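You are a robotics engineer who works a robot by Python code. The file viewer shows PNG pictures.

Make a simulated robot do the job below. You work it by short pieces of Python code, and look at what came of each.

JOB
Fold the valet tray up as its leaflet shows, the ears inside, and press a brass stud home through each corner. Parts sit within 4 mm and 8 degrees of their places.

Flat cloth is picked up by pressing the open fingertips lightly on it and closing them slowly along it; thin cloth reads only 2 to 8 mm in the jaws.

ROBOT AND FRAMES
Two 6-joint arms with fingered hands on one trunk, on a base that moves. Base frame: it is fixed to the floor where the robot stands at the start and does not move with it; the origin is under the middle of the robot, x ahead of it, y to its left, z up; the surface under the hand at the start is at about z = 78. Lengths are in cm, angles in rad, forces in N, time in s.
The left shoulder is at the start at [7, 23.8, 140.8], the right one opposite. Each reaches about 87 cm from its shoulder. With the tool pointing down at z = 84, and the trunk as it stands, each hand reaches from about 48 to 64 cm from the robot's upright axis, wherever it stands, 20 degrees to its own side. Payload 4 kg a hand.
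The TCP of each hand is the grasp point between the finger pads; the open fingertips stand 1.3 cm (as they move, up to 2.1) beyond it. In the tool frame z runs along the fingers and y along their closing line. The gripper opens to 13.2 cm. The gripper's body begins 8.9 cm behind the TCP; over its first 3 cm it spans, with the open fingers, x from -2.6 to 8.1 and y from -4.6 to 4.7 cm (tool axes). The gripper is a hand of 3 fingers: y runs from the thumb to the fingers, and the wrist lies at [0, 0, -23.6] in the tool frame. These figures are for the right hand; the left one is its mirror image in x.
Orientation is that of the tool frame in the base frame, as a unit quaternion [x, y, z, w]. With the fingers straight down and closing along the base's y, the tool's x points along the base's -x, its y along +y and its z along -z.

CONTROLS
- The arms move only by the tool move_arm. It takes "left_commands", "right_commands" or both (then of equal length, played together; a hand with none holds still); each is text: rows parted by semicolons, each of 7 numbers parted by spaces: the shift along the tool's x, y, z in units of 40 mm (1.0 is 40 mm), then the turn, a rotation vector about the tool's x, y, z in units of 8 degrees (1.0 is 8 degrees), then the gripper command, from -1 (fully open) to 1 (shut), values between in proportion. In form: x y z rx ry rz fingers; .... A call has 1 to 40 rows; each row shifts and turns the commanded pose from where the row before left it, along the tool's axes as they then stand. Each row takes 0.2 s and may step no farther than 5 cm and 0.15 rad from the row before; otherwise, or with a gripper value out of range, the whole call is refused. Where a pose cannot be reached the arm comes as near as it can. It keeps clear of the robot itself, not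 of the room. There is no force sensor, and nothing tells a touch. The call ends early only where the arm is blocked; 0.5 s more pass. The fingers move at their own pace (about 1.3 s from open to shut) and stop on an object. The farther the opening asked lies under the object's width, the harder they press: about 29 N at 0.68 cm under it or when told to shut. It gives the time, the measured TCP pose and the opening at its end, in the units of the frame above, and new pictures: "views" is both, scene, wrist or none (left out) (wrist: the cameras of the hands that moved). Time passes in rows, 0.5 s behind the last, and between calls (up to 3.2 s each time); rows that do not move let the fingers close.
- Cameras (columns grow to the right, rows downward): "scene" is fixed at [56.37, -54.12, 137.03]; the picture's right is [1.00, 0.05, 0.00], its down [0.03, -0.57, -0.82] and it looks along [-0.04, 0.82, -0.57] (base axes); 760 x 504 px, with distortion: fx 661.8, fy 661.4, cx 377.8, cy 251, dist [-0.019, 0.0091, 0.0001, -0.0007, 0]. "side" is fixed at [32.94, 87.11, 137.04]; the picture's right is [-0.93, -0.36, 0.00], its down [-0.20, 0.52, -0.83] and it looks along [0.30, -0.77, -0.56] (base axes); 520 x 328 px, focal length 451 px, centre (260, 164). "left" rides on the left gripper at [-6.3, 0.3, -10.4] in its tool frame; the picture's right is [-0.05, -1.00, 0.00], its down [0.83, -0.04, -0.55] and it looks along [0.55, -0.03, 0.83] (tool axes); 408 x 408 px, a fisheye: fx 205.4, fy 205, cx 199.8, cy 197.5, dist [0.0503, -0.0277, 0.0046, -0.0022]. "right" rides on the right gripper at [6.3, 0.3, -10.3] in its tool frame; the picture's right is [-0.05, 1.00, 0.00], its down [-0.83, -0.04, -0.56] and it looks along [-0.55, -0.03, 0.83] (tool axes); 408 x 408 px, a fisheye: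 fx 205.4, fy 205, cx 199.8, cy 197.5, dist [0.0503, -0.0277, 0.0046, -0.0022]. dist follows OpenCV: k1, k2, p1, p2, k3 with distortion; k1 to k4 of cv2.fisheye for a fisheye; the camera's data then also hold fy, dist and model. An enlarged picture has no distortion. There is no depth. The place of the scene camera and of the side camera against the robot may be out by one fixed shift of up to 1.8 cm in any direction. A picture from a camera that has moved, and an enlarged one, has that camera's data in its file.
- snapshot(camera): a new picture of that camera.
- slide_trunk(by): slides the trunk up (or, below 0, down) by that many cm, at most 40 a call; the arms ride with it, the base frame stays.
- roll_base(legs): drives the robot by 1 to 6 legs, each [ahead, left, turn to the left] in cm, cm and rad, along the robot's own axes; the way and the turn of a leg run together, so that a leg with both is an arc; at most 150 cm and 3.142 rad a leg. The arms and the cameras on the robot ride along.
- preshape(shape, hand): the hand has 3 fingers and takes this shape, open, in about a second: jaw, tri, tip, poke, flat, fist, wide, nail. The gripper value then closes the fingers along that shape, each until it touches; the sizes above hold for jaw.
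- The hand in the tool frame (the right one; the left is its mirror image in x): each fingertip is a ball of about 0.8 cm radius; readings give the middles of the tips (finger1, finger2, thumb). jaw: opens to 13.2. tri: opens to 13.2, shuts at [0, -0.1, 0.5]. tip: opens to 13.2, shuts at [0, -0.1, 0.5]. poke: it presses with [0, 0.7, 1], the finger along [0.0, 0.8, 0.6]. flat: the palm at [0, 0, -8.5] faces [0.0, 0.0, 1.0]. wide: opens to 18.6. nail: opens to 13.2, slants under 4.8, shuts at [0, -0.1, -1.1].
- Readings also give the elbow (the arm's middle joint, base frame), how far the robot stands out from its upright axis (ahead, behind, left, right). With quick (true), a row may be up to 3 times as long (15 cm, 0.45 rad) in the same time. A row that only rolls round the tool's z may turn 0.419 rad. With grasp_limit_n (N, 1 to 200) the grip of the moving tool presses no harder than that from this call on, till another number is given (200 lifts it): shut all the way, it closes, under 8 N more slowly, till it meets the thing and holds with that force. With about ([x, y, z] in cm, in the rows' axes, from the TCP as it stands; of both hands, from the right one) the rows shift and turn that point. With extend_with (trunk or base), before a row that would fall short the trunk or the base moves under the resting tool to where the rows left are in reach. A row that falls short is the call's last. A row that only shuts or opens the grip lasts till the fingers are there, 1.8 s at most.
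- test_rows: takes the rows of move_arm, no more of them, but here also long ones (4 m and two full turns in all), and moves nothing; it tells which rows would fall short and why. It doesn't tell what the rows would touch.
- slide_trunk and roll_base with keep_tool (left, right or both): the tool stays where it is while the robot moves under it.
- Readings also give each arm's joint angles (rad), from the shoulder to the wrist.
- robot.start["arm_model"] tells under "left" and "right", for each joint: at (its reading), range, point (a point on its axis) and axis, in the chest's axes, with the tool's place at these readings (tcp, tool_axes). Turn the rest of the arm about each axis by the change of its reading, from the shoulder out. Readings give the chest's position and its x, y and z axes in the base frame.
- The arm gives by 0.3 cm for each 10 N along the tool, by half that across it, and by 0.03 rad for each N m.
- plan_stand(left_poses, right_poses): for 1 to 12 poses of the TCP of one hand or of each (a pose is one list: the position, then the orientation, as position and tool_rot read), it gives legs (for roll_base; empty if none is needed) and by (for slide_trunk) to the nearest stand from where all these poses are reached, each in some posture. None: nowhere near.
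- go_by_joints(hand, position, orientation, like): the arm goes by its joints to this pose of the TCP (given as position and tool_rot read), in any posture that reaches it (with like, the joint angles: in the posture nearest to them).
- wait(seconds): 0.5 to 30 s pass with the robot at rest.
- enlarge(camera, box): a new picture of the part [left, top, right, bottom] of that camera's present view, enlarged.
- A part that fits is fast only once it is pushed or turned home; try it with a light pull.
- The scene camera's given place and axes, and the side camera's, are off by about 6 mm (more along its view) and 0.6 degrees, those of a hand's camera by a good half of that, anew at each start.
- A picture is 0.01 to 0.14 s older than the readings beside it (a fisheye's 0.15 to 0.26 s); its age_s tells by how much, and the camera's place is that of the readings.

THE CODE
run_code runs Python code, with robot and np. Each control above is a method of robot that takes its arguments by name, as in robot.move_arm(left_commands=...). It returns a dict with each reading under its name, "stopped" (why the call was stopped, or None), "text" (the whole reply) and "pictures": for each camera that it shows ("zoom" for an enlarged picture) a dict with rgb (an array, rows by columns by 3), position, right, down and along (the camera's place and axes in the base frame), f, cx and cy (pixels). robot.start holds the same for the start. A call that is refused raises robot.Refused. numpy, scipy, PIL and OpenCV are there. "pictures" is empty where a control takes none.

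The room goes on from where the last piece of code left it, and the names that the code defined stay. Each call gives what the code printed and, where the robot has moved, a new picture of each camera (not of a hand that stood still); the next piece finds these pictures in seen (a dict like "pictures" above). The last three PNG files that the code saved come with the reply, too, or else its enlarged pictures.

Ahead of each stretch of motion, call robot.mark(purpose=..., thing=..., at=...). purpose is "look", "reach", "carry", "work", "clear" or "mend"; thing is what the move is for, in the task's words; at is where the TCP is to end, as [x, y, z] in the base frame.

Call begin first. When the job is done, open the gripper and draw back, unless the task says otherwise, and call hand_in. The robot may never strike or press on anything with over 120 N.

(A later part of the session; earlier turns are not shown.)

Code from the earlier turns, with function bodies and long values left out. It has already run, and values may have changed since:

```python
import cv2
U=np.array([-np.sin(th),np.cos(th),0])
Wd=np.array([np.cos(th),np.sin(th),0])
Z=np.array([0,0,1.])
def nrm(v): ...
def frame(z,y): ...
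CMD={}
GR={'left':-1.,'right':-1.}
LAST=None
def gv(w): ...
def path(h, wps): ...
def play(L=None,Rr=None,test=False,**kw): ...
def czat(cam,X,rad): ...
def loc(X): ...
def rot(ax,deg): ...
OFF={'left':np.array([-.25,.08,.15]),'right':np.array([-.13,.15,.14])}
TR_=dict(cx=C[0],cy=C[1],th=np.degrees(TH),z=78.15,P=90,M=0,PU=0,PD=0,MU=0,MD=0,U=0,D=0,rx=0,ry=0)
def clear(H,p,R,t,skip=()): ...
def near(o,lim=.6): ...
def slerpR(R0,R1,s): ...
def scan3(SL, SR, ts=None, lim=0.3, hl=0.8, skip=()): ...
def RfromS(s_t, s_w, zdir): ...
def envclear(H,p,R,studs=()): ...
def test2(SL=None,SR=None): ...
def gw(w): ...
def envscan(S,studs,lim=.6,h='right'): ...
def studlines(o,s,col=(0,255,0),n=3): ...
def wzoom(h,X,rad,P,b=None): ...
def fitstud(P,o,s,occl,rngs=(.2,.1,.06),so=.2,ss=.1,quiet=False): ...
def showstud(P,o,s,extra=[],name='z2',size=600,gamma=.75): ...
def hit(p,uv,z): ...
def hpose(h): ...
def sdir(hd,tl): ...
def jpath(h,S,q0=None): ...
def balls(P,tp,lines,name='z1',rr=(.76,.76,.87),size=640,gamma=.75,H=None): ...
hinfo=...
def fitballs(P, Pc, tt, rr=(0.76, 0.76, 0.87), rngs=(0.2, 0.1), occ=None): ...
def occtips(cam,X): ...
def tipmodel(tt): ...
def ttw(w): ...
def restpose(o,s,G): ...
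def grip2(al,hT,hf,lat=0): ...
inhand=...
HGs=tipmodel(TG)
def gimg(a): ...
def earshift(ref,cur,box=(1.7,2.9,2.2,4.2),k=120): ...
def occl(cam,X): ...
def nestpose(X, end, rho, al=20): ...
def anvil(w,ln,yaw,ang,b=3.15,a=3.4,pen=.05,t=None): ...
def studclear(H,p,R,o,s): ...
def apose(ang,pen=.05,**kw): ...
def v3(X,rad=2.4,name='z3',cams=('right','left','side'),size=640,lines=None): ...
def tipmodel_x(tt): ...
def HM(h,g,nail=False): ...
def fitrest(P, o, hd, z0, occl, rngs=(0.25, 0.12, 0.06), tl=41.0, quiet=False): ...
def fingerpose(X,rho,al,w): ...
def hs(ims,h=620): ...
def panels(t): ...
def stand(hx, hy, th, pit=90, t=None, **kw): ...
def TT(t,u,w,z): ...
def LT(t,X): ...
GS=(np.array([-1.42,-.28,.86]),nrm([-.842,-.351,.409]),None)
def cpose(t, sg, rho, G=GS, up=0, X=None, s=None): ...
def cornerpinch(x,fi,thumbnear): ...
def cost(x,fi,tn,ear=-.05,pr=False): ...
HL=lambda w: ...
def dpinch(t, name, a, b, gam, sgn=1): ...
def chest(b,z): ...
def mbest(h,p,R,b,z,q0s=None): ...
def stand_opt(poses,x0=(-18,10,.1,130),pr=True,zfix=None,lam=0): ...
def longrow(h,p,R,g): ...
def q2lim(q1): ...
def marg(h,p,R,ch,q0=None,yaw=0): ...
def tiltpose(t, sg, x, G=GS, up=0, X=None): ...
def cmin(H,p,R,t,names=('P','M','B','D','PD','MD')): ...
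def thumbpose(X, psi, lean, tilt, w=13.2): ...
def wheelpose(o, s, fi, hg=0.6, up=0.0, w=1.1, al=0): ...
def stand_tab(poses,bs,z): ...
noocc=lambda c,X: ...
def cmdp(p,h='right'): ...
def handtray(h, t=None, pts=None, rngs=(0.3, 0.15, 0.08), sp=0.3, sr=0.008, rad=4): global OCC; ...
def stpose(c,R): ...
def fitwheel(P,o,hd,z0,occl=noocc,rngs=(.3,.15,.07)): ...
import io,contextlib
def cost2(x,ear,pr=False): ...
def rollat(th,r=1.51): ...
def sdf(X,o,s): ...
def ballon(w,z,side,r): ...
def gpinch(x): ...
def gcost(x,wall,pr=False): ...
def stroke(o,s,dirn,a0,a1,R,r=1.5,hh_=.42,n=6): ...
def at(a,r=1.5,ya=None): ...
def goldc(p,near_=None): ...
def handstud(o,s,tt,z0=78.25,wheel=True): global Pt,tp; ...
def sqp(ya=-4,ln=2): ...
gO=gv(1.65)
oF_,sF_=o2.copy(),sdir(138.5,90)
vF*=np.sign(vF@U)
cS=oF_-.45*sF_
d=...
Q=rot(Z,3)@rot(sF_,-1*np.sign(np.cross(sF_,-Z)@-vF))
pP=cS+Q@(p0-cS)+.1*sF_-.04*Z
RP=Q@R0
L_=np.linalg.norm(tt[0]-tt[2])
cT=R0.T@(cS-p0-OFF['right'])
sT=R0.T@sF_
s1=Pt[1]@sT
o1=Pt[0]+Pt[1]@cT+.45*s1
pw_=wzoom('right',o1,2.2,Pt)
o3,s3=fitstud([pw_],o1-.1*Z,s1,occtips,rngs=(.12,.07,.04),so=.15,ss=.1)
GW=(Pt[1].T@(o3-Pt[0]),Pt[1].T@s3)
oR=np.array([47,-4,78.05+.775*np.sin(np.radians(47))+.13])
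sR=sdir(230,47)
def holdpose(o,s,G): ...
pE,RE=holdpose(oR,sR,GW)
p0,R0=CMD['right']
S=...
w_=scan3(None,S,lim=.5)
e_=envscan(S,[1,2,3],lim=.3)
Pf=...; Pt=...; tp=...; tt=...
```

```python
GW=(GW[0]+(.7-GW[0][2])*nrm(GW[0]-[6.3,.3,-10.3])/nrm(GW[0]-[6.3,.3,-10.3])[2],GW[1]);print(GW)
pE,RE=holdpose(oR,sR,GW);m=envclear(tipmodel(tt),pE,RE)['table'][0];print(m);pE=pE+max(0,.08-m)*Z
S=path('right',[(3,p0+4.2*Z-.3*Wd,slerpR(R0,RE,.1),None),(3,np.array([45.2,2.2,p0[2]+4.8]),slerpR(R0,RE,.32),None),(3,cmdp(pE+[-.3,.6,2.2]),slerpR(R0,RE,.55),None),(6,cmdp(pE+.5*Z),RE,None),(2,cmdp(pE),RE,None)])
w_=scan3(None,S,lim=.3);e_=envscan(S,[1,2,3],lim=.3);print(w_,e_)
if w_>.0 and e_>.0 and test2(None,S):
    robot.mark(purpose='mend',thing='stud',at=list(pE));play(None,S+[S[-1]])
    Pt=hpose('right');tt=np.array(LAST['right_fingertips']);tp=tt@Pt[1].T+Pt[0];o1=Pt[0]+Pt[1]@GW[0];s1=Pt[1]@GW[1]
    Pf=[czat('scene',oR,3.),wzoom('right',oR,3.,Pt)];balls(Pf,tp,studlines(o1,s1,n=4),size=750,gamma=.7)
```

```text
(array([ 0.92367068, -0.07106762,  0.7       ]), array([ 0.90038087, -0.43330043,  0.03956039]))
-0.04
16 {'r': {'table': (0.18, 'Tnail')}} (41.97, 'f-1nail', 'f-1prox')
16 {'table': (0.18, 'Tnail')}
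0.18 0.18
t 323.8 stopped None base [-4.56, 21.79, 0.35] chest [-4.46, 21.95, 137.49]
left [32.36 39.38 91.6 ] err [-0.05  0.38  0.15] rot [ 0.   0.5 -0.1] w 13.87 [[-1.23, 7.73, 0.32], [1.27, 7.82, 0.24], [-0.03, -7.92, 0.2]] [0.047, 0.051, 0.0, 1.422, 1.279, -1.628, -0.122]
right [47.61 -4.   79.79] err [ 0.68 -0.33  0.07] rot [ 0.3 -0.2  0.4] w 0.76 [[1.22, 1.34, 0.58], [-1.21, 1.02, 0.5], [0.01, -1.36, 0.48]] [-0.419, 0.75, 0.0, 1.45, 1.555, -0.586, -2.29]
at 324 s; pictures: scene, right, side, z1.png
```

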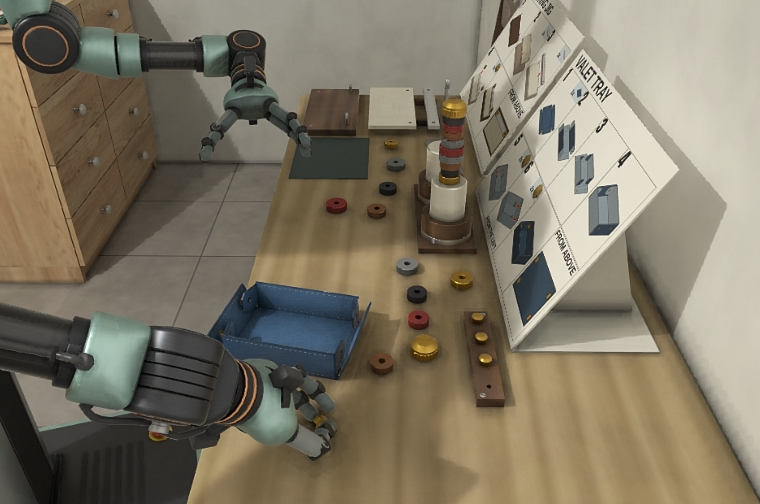

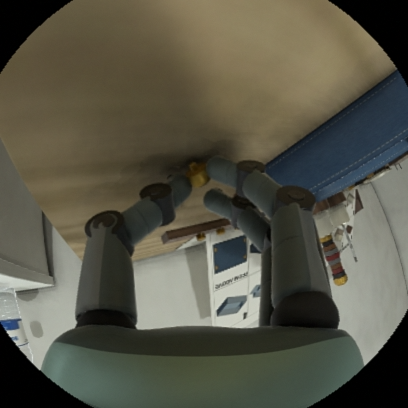

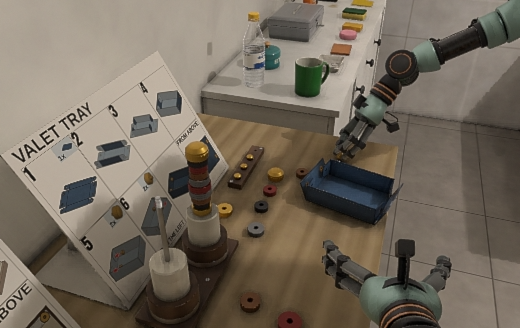

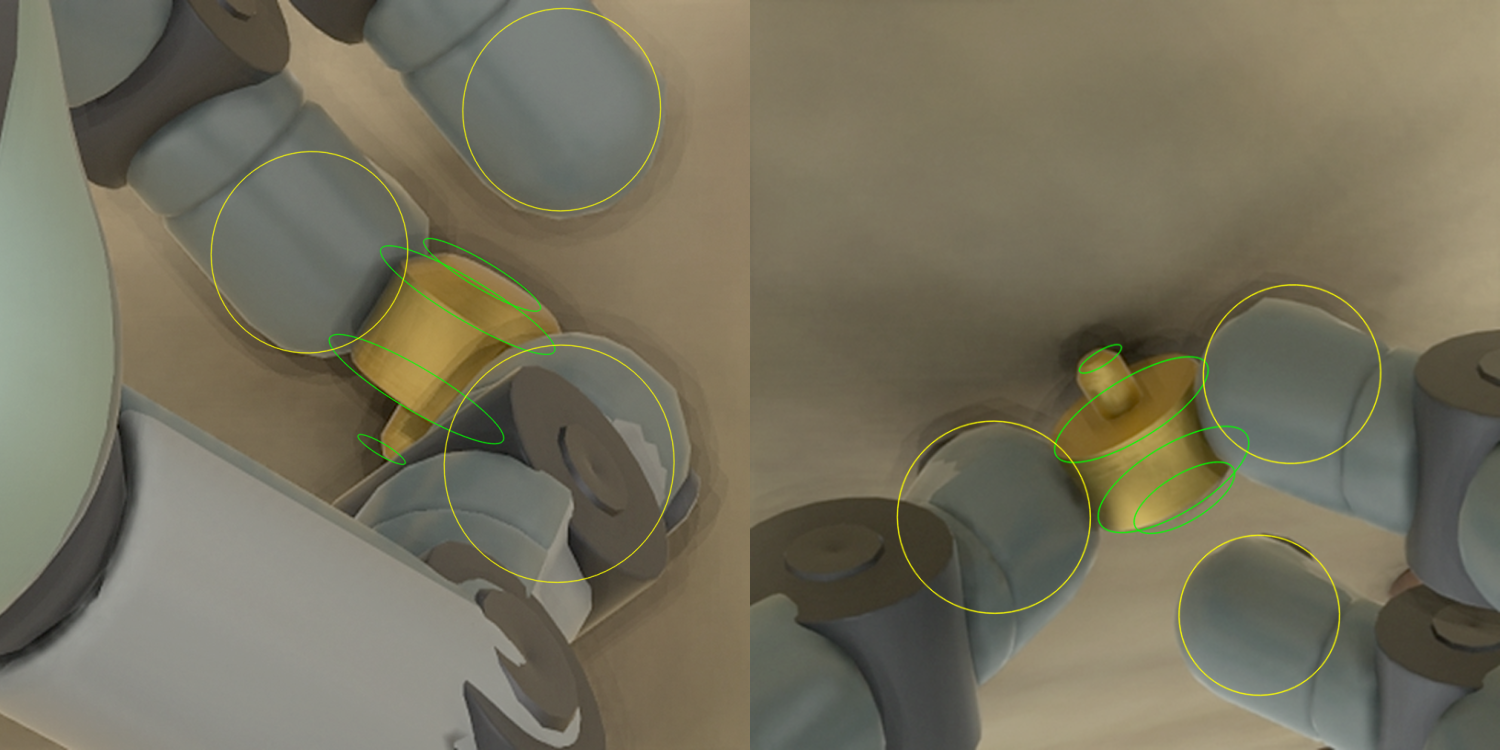

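```python
p0,R0=CMD['right'];oR=np.array([o1[0]+.1,o1[1]+.05,78.53]);sR=sdir(230,41)
pD,RD=restpose(oR,sR,GS);g2=gv(2.2)
S=[(p0-.1*Z,R0,GR['right']),(p0-.1*Z,R0,g2)]
robot.mark(purpose='mend',thing='stud',at=list(p0+OFF['right']));play(None,S)
S=path('right',[(3,p0+2.2*Z-.6*R0[:,2],slerpR(R0,RD,.08),g2),(16,cmdp(pD+2.4*Z),RD,g2),(1,None,None,None)])
e_=envscan(S,[1,2,3],lim=.3);w_=scan3(None,S,lim=.5);sc=[studclear(HM('right',g),p+OFF['right'],R,oR,sR)[0] for p,R,g in S];print(e_,w_,sc,[m for m,q in jpath('right',S)])
if min(e_,w_)>.1 and min(sc)>.2 and test2(None,S):
    robot.mark(purpose='reach',thing='stud',at=list(pD));play(None,S)
Pt=hpose('right');tt=np.array(LAST['right_fingertips']);tp=tt@Pt[1].T+Pt[0]
Pf=[czat('scene',oR,3.),wzoom('right',oR,3.,Pt)];balls(Pf,tp,studlines(oR,sR,n=4),size=750,gamma=.7)
```

```text
t 325.5 stopped None base [-4.56, 21.8, 0.35] chest [-4.64, 22.06, 137.53]
left [32.38 39.31 91.56] err [-0.03  0.31  0.11] rot [-0.1  0.5 -0.2] w 13.87 [[-1.23, 7.73, 0.32], [1.27, 7.82, 0.24], [-0.03, -7.92, 0.2]] [0.047, 0.051, 0.0, 1.421, 1.279, -1.628, -0.124]
right [47.51 -3.77 79.95] err [ 0.58 -0.1   0.33] rot [ 0.4 -0.3  0.4] w 2.3 [[1.24, 1.93, 0.58], [-1.28, 1.88, 0.53], [-0.01, -1.9, 0.24]] [-0.417, 0.749, 0.0, 1.452, 1.553, -0.588, -2.288]
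0.97 0.97 [0.89, 1.52, 1.84, 1.73, 1.61, 1.48, 1.33, 1.19, 1.06, 0.94, 0.86, 0.83, 0.85, 0.92, 1.03, 1.19, 1.37, 1.57, 1.76, 1.76] [0.68, 0.64, 0.63, 0.62, 0.62, 0.62, 0.62, 0.62, 0.63, 0.64, 0.65, 0.66, 0.68, 0.69, 0.71, 0.73, 0.74, 0.76, 0.77, 0.77]
t 329.9 stopped None base [-4.56, 21.79, 0.35] chest [-4.38, 21.94, 137.33]
left [32.32 39.29 91.65] err [-0.09  0.29  0.2 ] rot [ 0.2  0.5 -0.2] w 13.87 [[-1.23, 7.73, 0.32], [1.27, 7.82, 0.24], [-0.03, -7.92, 0.2]] [0.045, 0.051, 0.0, 1.422, 1.279, -1.628, -0.122]
right [47.71 -3.13 82.04] err [ 0.69 -0.49 -0.02] rot [0.5 0.3 0.2] w 2.07 [[1.24, 1.93, 0.58], [-1.28, 1.88, 0.53], [0.04, -2.07, 0.53]] [-0.361, 0.759, 0.0, 1.669, 0.935, -0.878, 0.656]
at 330 s; pictures: scene, right, side, z1.png
```

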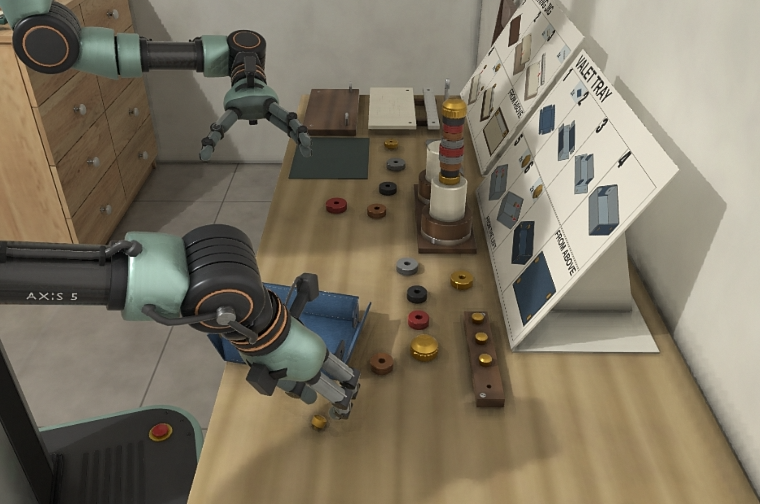

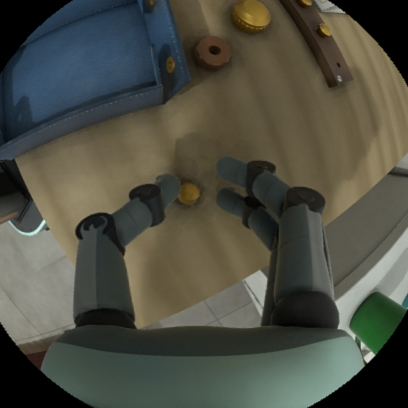

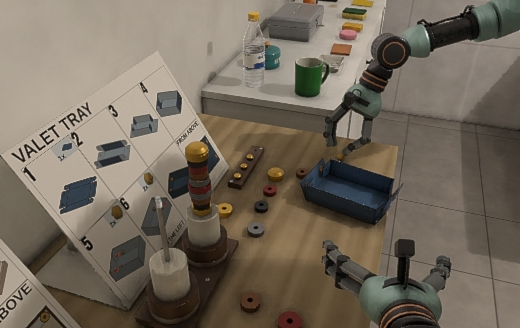

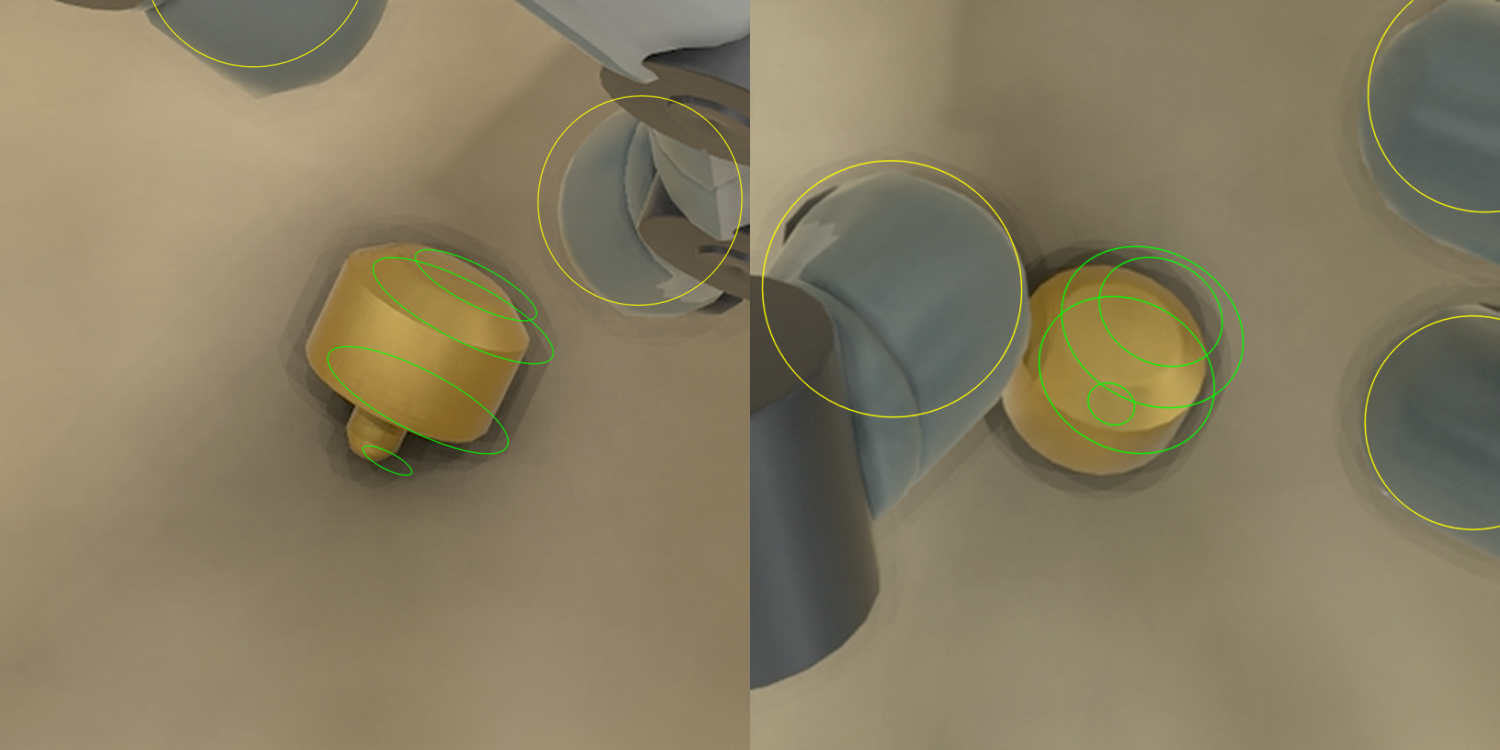

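```python
Ps=[czat('scene',oR,2.4)];oR,sR,res=fitrest(Ps,oR+[-.15,0,0],228,78.05,occtips,rngs=(.2,.1,.05))
tt=ttw(2.2);d=handstud(oR,sR,tt,78.05,wheel=False)
pD,RD=restpose(oR,sR,GS);OFF['right']=OFF['right']+d;print(OFF['right'],envclear(HM('right',gv(1.7)),pD,RD)['table'],envclear(HGs,pD,RD)['table'])
```

```text
rest fit [ 46.92  -3.88 232.11] res 0.003 114
hand shift [ 0.01  0.92 -1.28] res 0.018 60
wrist fit res 0.013 heading -139.7 d0 [-0.02  0.02 -0.01] shift [-0.02 -0.02 -0.2 ] left over [ 0.18  0.03 -0.  ]
[ 0.43336082 -0.41501693  0.03939406] (0.06, 'Tnail') (0.15, 'Tnail')
at 330 s; pictures: z1.png
```

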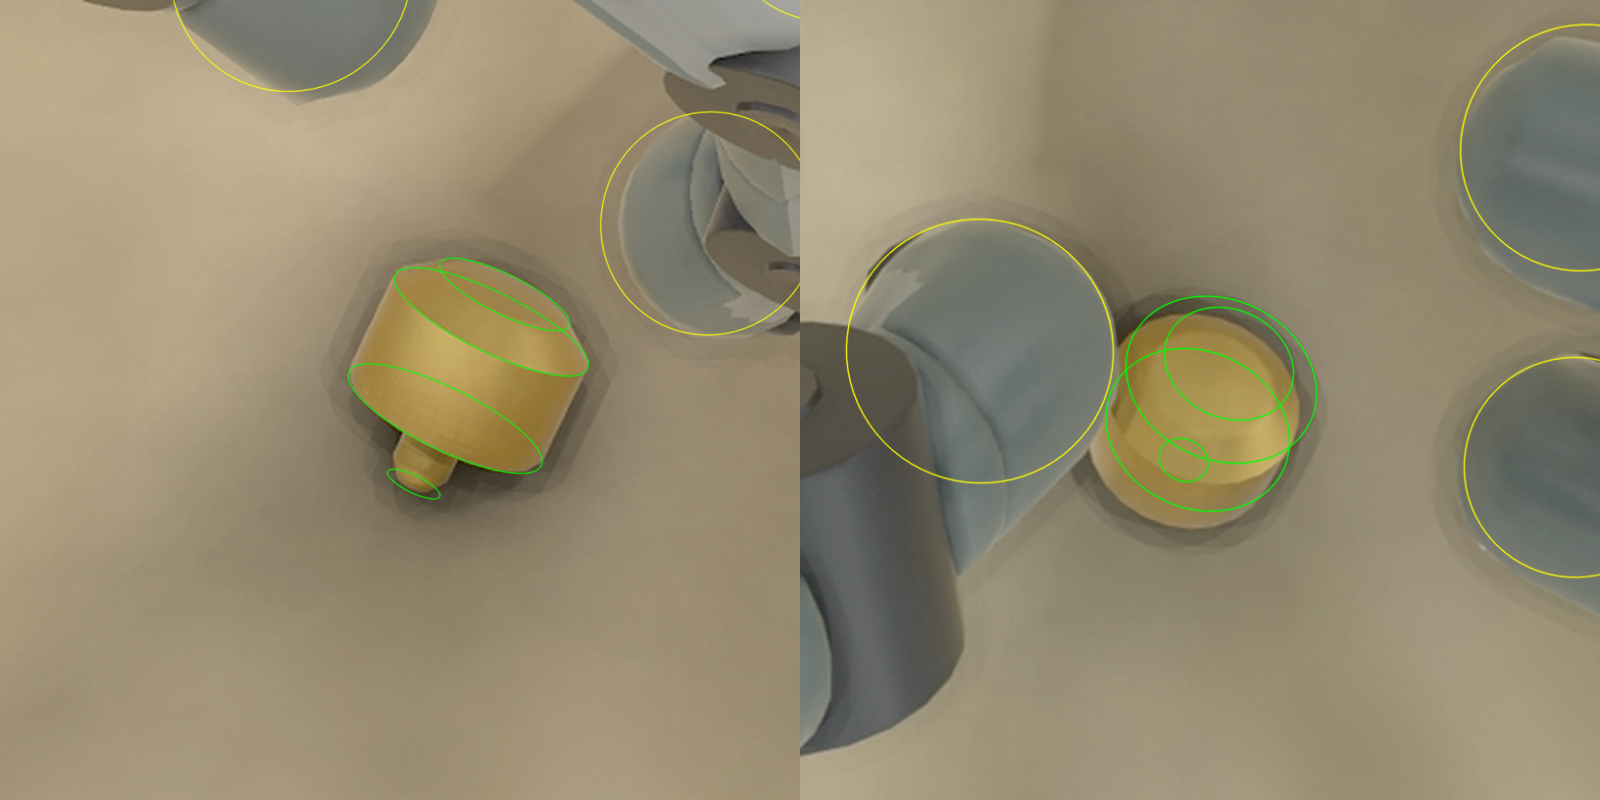

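```python
def goldc(p):
    im=cv2.GaussianBlur(p['rgb'],(0,0),1.5).astype(float);ra=im[...,2]/(im[...,0]+1);bg=np.median(ra);m=(ra<min(.72*bg,.62))&(im[...,0]>25)
    n,lab,stt,cen=cv2.connectedComponentsWithStats(m.astype(np.uint8));k=1+np.argmax(stt[1:,4]);return cen[k]
OFF['right']=OFF['right']+np.array([.17,-.03,.03]);d=handstud(oR,sR,tt,78.05,wheel=False)
```

```text
hand shift [-0.14  0.61 -0.79] res 0.02 58
wrist fit res 0.006 heading -128.1 d0 [ 0.02  0.11 -0.02] shift [ 0.02  0.1  -0.09] left over [-0.02 -0.01 -0.  ]
at 330 s; pictures: z1.png
```

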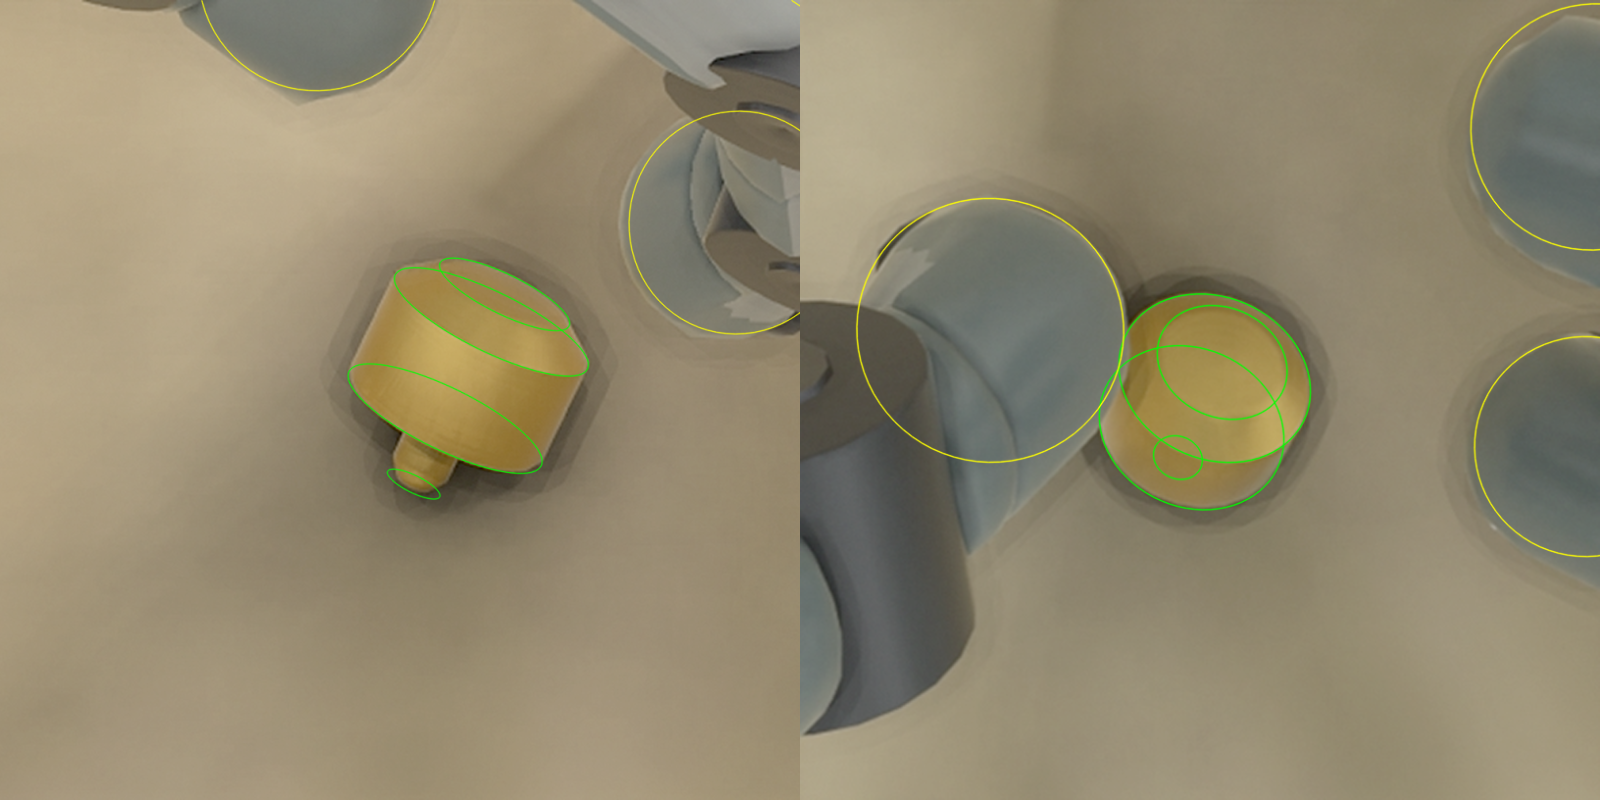

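```python
OFF['right']=OFF['right']+d+np.array([0,0,.08]);GT=grip2(22,.88,.8);pD,RD=restpose(oR,sR,GT);g2=gv(1.7)
print(envclear(HM('right',g2),pD,RD)['table'])
S=path('right',[(5,cmdp(pD+.22*Z),RD,g2),(1,None,None,None)]);print([studclear(HM('right',g),p+OFF['right'],R,oR,sR)[0] for p,R,g in S])
if test2(None,S):
    robot.mark(purpose='reach',thing='stud',at=list(pD));play(None,S)
    tt=ttw(1.7);d=handstud(oR,sR,tt,78.05,wheel=False);print(hinfo(tp,oR,sR),'target',hinfo(tt@RD.T+pD,oR,sR),(Pt[0]-pD).round(2))
```

```text
(-0.06, 'Tnail')
[0.96, 0.6, 0.4, 0.31, 0.26, 0.26]
t 331.4 stopped None base [-4.56, 21.79, 0.35] chest [-4.4, 21.94, 137.33]
left [32.32 39.29 91.65] err [-0.09  0.29  0.2 ] rot [ 0.2  0.5 -0.2] w 13.87 [[-1.23, 7.73, 0.32], [1.27, 7.82, 0.24], [-0.03, -7.92, 0.2]] [0.045, 0.051, 0.0, 1.422, 1.279, -1.628, -0.122]
right [47.1  -3.18 79.98] err [ 0.48 -0.48  0.01] rot [0.  0.1 0.3] w 1.55 [[1.2, 1.7, 0.56], [-1.26, 1.59, 0.61], [0.05, -1.83, 0.38]] [-0.363, 0.717, 0.0, 1.6, 0.981, -0.815, 0.508]
hand shift [ 0.   -0.21  0.17] res 0.037 79
wrist fit res 0.007 heading -127.3 d0 [-0.08  0.   -0.01] shift [-0.08 -0.01 -0.05] left over [-0.04 -0.01 -0.  ]
('h finger,thumb', array([1.02, 0.82]), 'radial', array([1.69, 1.96]), 'lateral', 0.14, array([ 0.47,  0.59, -0.66])) target ('h finger,thumb', array([0.93, 0.73]), 'radial', array([1.74, 1.9 ]), 'lateral', -0.01, array([ 0.47,  0.59, -0.66])) [-0.08 -0.01  0.17]
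at 331 s; pictures: scene, right, side, z1.png
```

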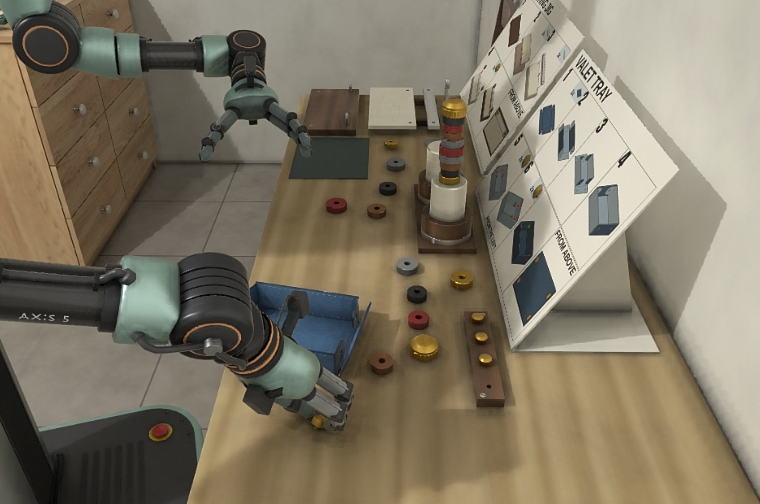

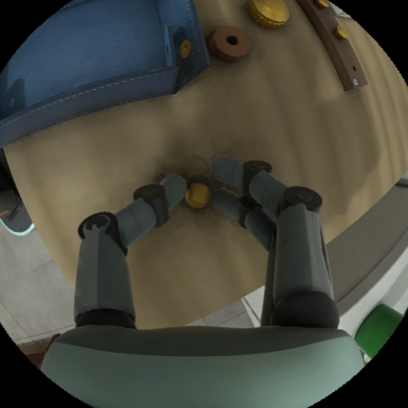

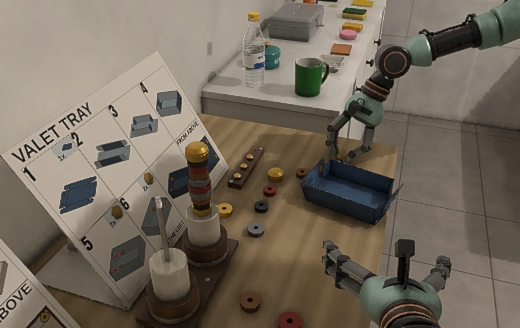

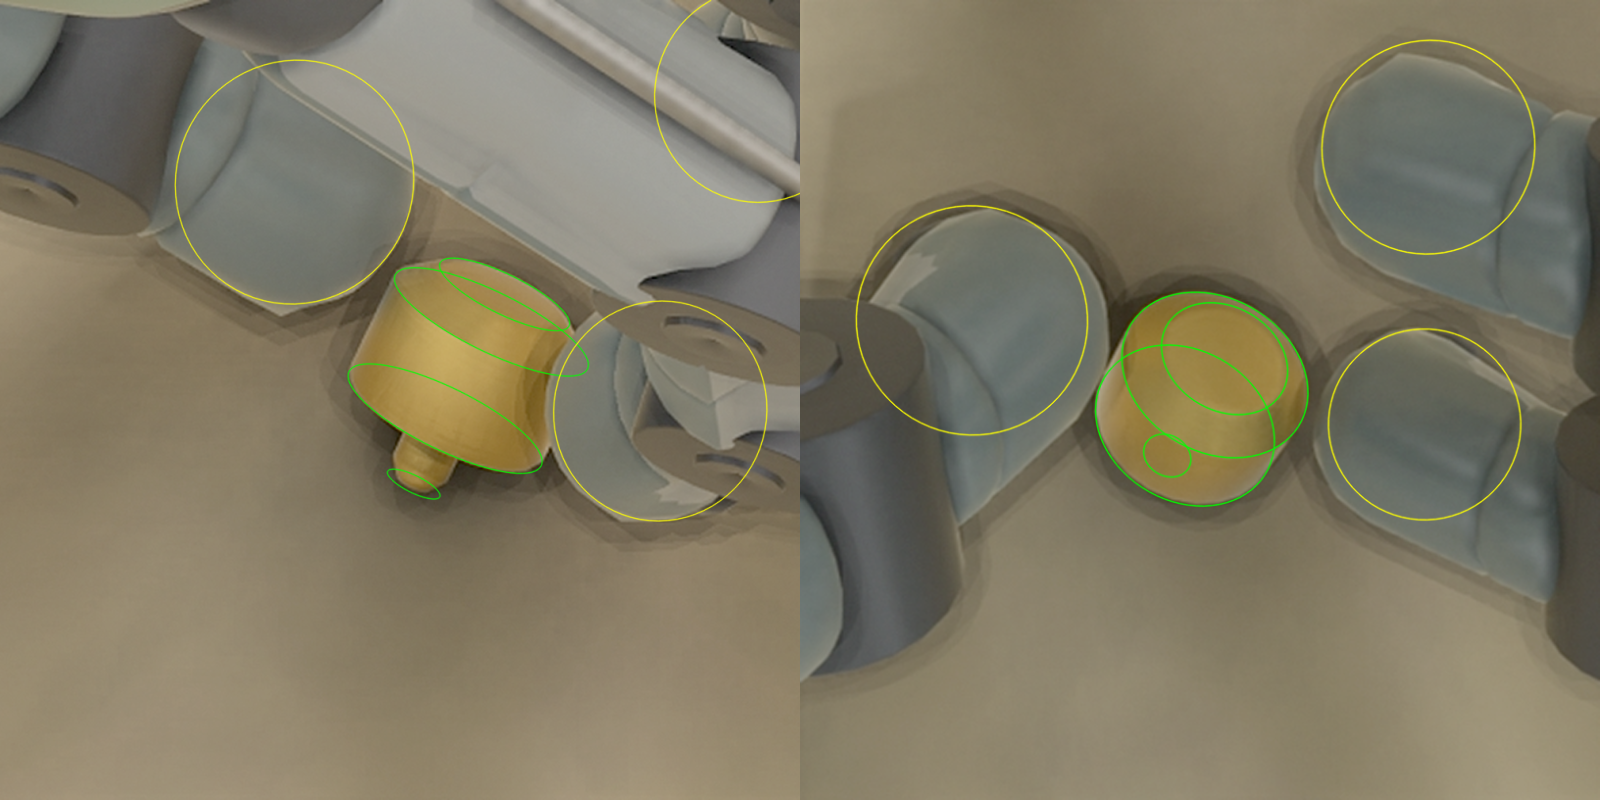

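```python
OFF['right']=OFF['right']+d
robot.mark(purpose='reach',thing='stud',at=list(pD));play(None,[(cmdp(pD+.02*Z),RD,g2),(cmdp(pD+.02*Z),RD,g2),(cmdp(pD+.02*Z),RD,gv(.6))],grasp_limit_n=5)
tt=np.array(LAST['right_fingertips']);print(np.linalg.norm(tt[1]-tt[2]))
if LAST['right_grip_width']>.7:
    HOLD=True;Rv=RfromS(GS[1],-Z,[np.cos(np.radians(50)),np.sin(np.radians(50)),0]);pv=np.array([47,-4,81.5])-Rv@GS[0]
    S=path('right',[(2,cmdp(pD+.9*Z),RD,None),(7,cmdp(pv),Rv,None),(1,None,None,None)])
    if envscan(S,[1,2,3],lim=.3)>0 and scan3(None,S)>0 and test2(None,S):
        robot.mark(purpose='carry',thing='stud',at=list(pv));play(None,S);G1,dx=inhand(GS,tt=np.array(LAST['right_fingertips']))
```

```text
t 333.1 stopped None base [-4.56, 21.79, 0.35] chest [-4.4, 21.93, 137.33]
left [32.31 39.29 91.65] err [-0.1   0.29  0.2 ] rot [ 0.2  0.5 -0.2] w 13.87 [[-1.23, 7.73, 0.32], [1.27, 7.82, 0.24], [-0.03, -7.92, 0.2]] [0.045, 0.051, 0.0, 1.422, 1.279, -1.628, -0.122]
right [47.2  -3.19 79.93] err [ 0.5  -0.5   0.11] rot [0.  0.1 0.3] w 1.01 [[1.17, 1.04, 0.37], [-1.2, 1.24, 0.52], [0.01, -1.22, 0.34]] [-0.36, 0.714, 0.0, 1.595, 0.981, -0.817, 0.504]
2.747380570652708
t 335.5 stopped None base [-4.56, 21.79, 0.35] chest [-4.42, 21.92, 137.33]
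left [32.34 39.29 91.65] err [-0.07  0.29  0.2 ] rot [ 0.2  0.5 -0.2] w 13.87 [[-1.23, 7.73, 0.32], [1.27, 7.82, 0.24], [-0.03, -7.92, 0.2]] [0.047, 0.051, 0.0, 1.421, 1.279, -1.628, -0.122]
right [46.62 -4.17 83.23] err [ 0.51 -0.55  0.09] rot [0.3 0.1 0.1] w 0.54 [[1.22, 1.16, 0.56], [-1.19, 1.13, 0.56], [-0.04, -1.21, 0.32]] [-0.466, 0.714, 0.0, 1.253, 2.581, -0.719, -0.977]
hand shift [-0.03 -0.08  0.05] res 0.052 86
stud fit: shift [ 0.02 -0.03 -0.04] tilt deg [4.1 5.4] res 0.012 [24, 13, 13]
('h finger,thumb', array([0.96, 0.96]), 'radial', array([1.17, 1.45]), 'lateral', 0.01, array([0.6 , 0.8 , 0.07]))
[-1.42 -0.32  0.91] [-0.774 -0.43   0.465]
at 335 s; pictures: scene, right, side, z1.png
```

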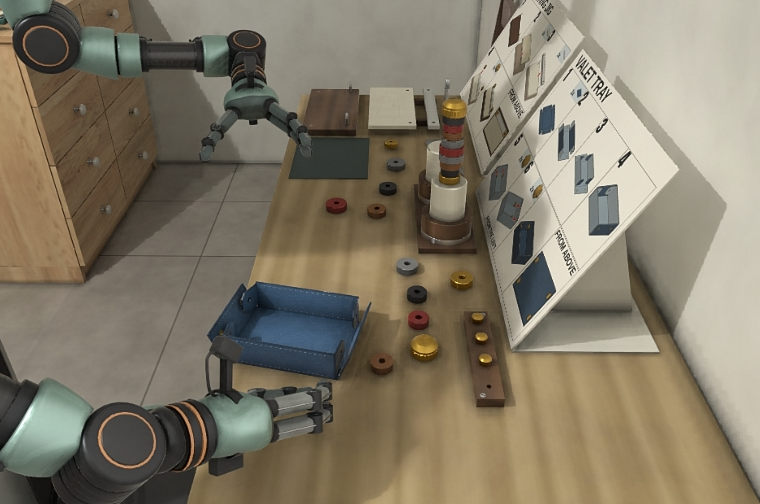

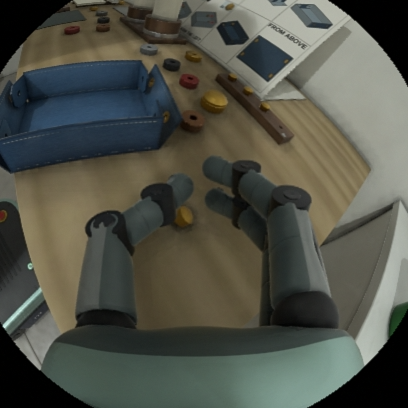

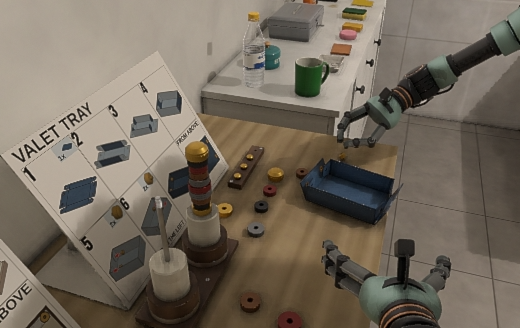

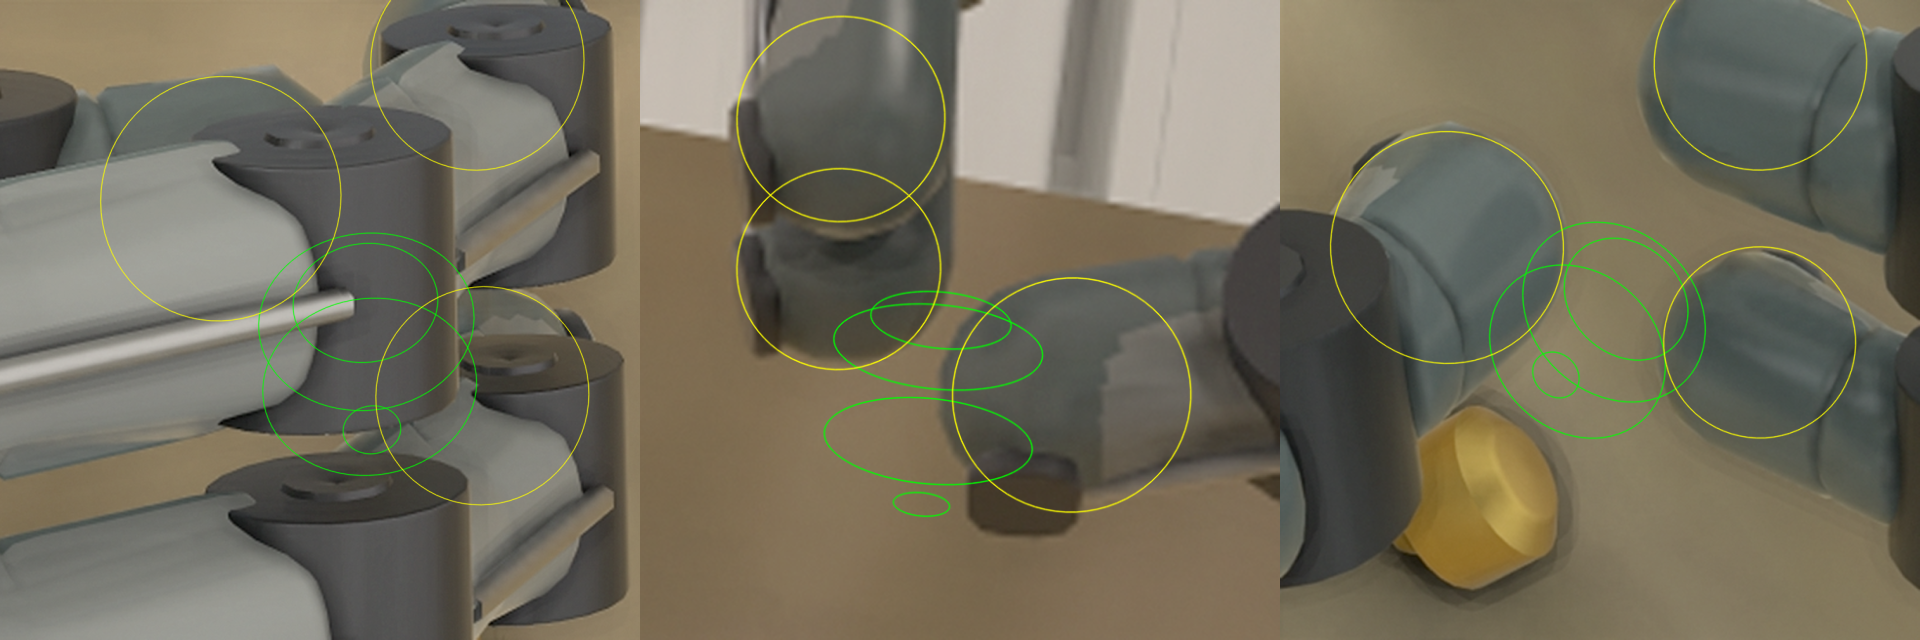

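```python
HOLD=False;OFF['right']=np.array([.52,-.45,.08]);Pt=hpose('right');tp=np.array(LAST['right_fingertips'])@Pt[1].T+Pt[0]
pw_=wzoom('right',oR,2.6,Pt);c=hit(pw_,goldc(pw_),78.9);print(c)
pw_=wzoom('right',c,2.,Pt);pz=czat('side',c,2.)
fits=[fitrest([pw_],c+.3*sdir(hd,90),hd,78.05,occtips,rngs=(.15,.08,.05),quiet=True) for hd in range(120,260,15)]
for f in fits: print(f[0].round(2),round(np.degrees(np.arctan2(f[1][1],f[1][0]))%360),round(f[2],3))
o2,s2,_=min(fits,key=lambda f:f[2]);showstud([pw_,pz],o2,s2,size=700)
```

```text
[46.71904657 -4.11336097 78.9       ]
[46.61 -3.75 78.53] 106 0.022
[46.45 -3.9  78.53] 150 0.018
[46.46 -3.99 78.53] 167 0.005
[46.46 -3.99 78.53] 167 0.004
[46.46 -3.99 78.53] 167 0.004
[46.46 -4.   78.53] 169 0.004
[46.48 -4.29 78.53] 218 0.013
[46.5  -4.31 78.53] 224 0.016
[46.53 -4.32 78.53] 231 0.014
[46.63 -4.3  78.53] 251 0.014
at 335 s; pictures: z2.png
```

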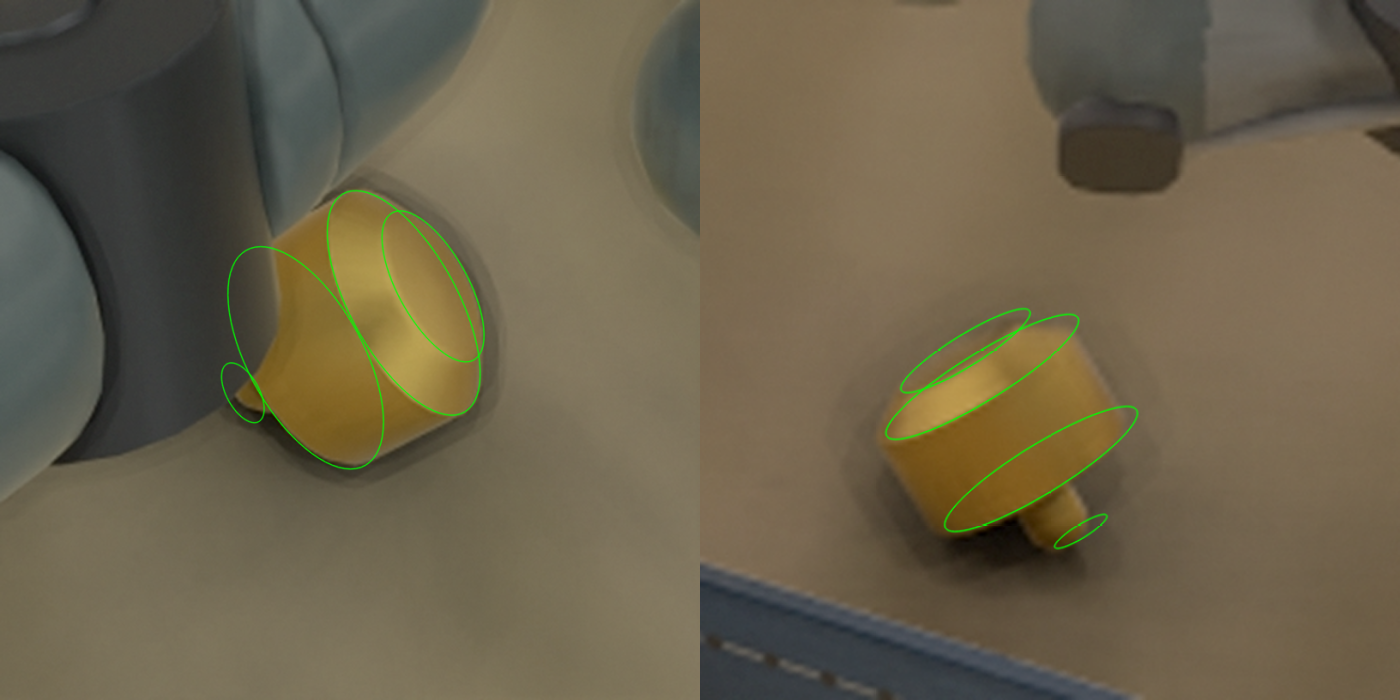

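```python
oR,sR=o2+np.array([.04,0,0]),s2
TC2=np.array([[1.2,1.1,.5],[-1.2,1.33,.52],[0,-1.44,.38]])
def grip3(al,h,lat):
    v=nrm(TC2[1]-TC2[2]);L=np.linalg.norm(TC2[1]-TC2[2]);z=nrm(np.array([0,0,1.])-v*v[2]);q=np.cross(v,z);q*=-np.sign(q[0])
    s=nrm(np.cos(np.radians(al))*q+np.sin(np.radians(al))*z);n=np.cross(v,s);n*=np.sign(n[2]);return TC2[2]+v*(L/2+.025)+h*s+lat*n,s,None
def restpose2(o,s,G,roll=0):
    p,R=restpose(o,s,G);Q=rot(s,roll);return o+Q@(p-o),Q@R
H=HM('right',gv(1.45));k=[np.char.startswith(H[2],t) for t in('T','f-1','f+1')]
for h in(.55,.62,.7):
  for lat in(.05,.15,.25):
    for roll in(0,2,-2):
        p,R=restpose2(oR,sR,grip3(22,h,lat),roll);z=(H[0]@R.T+p)[:,2]-H[1]-78.05;print(h,lat,roll,[round(z[a].min(),2) for a in k],end=' | ')
    print()
ts=stand(46,12,90,P=88,M=90)
for h in(.55,.62,.7,.8):
    G=grip3(22,h,.15);H=tipmodel(TC2)
    for sg,x in((1,(43,2,0)),(-1,(45,4,4))):
        p,R=tiltpose(ts,sg,x,G=G,up=0);print(h,sg,near(clear(H,p,R,ts),.3))
```

```text
0.55 0.05 0 [np.float64(-0.25), np.float64(0.05), np.float64(1.0)] | 0.55 0.05 2 [np.float64(-0.3), np.float64(0.1), np.float64(1.03)] | 0.55 0.05 -2 [np.float64(-0.21), np.float64(0.01), np.float64(0.98)] | 
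0.55 0.15 0 [np.float64(-0.19), np.float64(0.12), np.float64(1.07)] | 0.55 0.15 2 [np.float64(-0.24), np.float64(0.16), np.float64(1.09)] | 0.55 0.15 -2 [np.float64(-0.14), np.float64(0.07), np.float64(1.05)] | 
0.55 0.25 0 [np.float64(-0.12), np.float64(0.18), np.float64(1.14)] | 0.55 0.25 2 [np.float64(-0.17), np.float64(0.23), np.float64(1.16)] | 0.55 0.25 -2 [np.float64(-0.08), np.float64(0.14), np.float64(1.11)] | 
0.62 0.05 0 [np.float64(-0.2), np.float64(0.1), np.float64(1.06)] | 0.62 0.05 2 [np.float64(-0.25), np.float64(0.15), np.float64(1.08)] | 0.62 0.05 -2 [np.float64(-0.16), np.float64(0.06), np.float64(1.03)] | 
0.62 0.15 0 [np.float64(-0.14), np.float64(0.17), np.float64(1.12)] | 0.62 0.15 2 [np.float64(-0.18), np.float64(0.22), np.float64(1.15)] | 0.62 0.15 -2 [np.float64(-0.09), np.float64(0.12), np.float64(1.1)] | 
0.62 0.25 0 [np.float64(-0.07), np.float64(0.24), np.float64(1.19)] | 0.62 0.25 2 [np.float64(-0.12), np.float64(0.28), np.float64(1.21)] | 0.62 0.25 -2 [np.float64(-0.02), np.float64(0.19), np.float64(1.16)] | 
0.7 0.05 0 [np.float64(-0.14), np.float64(0.16), np.float64(1.12)] | 0.7 0.05 2 [np.float64(-0.19), np.float64(0.21), np.float64(1.14)] | 0.7 0.05 -2 [np.float64(-0.09), np.float64(0.12), np.float64(1.09)] | 
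0.7 0.15 0 [np.float64(-0.08), np.float64(0.23), np.float64(1.18)] | 0.7 0.15 2 [np.float64(-0.12), np.float64(0.28), np.float64(1.21)] | 0.7 0.15 -2 [np.float64(-0.03), np.float64(0.18), np.float64(1.16)] | 
0.7 0.25 0 [np.float64(-0.01), np.float64(0.3), np.float64(1.25)] | 0.7 0.25 2 [np.float64(-0.06), np.float64(0.34), np.float64(1.27)] | 0.7 0.25 -2 [np.float64(0.04), np.float64(0.25), np.float64(1.22)] | 
0.55 1 {'B': (0.07, 'f-1mid'), 'P': (0.1, 'Tnail'), 'PU': (-0.28, 'Tball'), 'U': (-0.01, 'Tnail'), 'table': (0.19, 'Tnail')}
0.55 -1 {'PU': (-0.4, 'Tprox'), 'M': (0.06, 'f-1nail'), 'MU': (-0.32, 'Tball'), 'U': (-0.15, 'Tmid'), 'table': (0.05, 'Tmid')}
0.62 1 {'B': (0.07, 'f-1mid'), 'P': (0.1, 'Tnail'), 'PU': (-0.21, 'Tball'), 'U': (0.06, 'Tnail'), 'table': (0.26, 'Tnail')}
0.62 -1 {'PU': (-0.33, 'Tprox'), 'M': (0.07, 'f-1nail'), 'MU': (-0.25, 'Tball'), 'U': (-0.08, 'Tmid'), 'table': (0.12, 'Tmid')}
0.7 1 {'B': (0.07, 'f-1mid'), 'P': (0.1, 'Tnail'), 'PU': (-0.13, 'Tball'), 'U': (0.14, 'Tnail')}
0.7 -1 {'PU': (-0.25, 'Tprox'), 'M': (0.07, 'f-1nail'), 'MU': (-0.17, 'Tball'), 'U': (0.0, 'Tmid'), 'table': (0.2, 'Tmid')}
0.8 1 {'B': (0.07, 'f-1mid'), 'P': (0.11, 'Tnail'), 'PU': (-0.04, 'Tnail'), 'U': (0.24, 'Tnail')}
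0.8 -1 {'PU': (-0.15, 'Tprox'), 'M': (0.08, 'f-1nail'), 'MU': (-0.07, 'Tball'), 'U': (0.1, 'Tmid')}
at 335 s; pictures: none, as the robot has not moved
```

```python
GT=grip3(22,.68,.17);pD,RD=restpose2(oR,sR,GT,-5);g2=gv(1.75);H=HM('right',gv(1.5));z=(H[0]@RD.T+pD)[:,2]-H[1]-78.05;print([round(z[a].min(),2) for a in k])
S=path('right',[(9,cmdp(pD+1.6*Z),RD,g2),(4,cmdp(pD+.3*Z),RD,g2),(1,None,None,None)]);sc=[studclear(HM('right',g),p+OFF['right'],R,oR,sR)[0] for p,R,g in S]
e_=envscan(S,[1,2,3],lim=.3);w_=scan3(None,S,lim=.5);print(sc,[m for m,q in jpath('right',S)])
def fitballs3(P,Pc,tt,**kw):
    with contextlib.redirect_stdout(io.StringIO()): return fitballs(P,Pc,tt,**kw)
if min(sc)>.15 and min(e_,w_)>.1 and test2(None,S):
    robot.mark(purpose='mend',thing='stud',at=list(pD));play(None,S)
    Pt=hpose('right');tt=ttw(1.55);tp=tt@Pt[1].T+Pt[0];Pf=[czat('scene',oR,3.),czat('side',oR,3.),wzoom('right',oR,3.,Pt)];balls(Pf,tp,studlines(oR,sR,n=4),size=640)
```

```text
[np.float64(0.04), np.float64(0.11), np.float64(1.12)]
11 {'r': {'table': (0.48, 'Tnail')}} (35.46, 'Tball', 'wrist')
12 {'r': {'table': (0.33, 'Tnail')}} (35.42, 'Tball', 'wrist')
13 {'r': {'table': (0.33, 'Tnail')}} (35.42, 'Tball', 'wrist')
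[2.15, 2.03, 1.9, 1.75, 1.58, 1.44, 1.27, 1.09, 0.92, 0.68, 0.43, 0.29, 0.26, 0.26] [0.3, 0.44, 0.52, 0.52, 0.54, 0.57, 0.62, 0.66, 0.67, 0.66, 0.65, 0.64, 0.64, 0.64]
t 338.9 stopped None base [-4.56, 21.79, 0.35] chest [-4.42, 21.96, 137.33]
left [32.31 39.31 91.65] err [-0.1   0.31  0.2 ] rot [ 0.2  0.5 -0.2] w 13.87 [[-1.23, 7.73, 0.32], [1.27, 7.82, 0.24], [-0.03, -7.92, 0.2]] [0.045, 0.051, 0.0, 1.422, 1.279, -1.628, -0.122]
right [47.06 -3.95 80.17] err [ 0.44 -0.49  0.13] rot [0.2 0.1 0.4] w 1.76 [[1.2, 1.65, 0.5], [-1.21, 1.69, 0.53], [0.01, -1.81, 0.41]] [-0.368, 0.483, 0.0, 1.766, 0.161, -0.993, 1.876]
at 339 s; pictures: scene, right, side, z1.png
```

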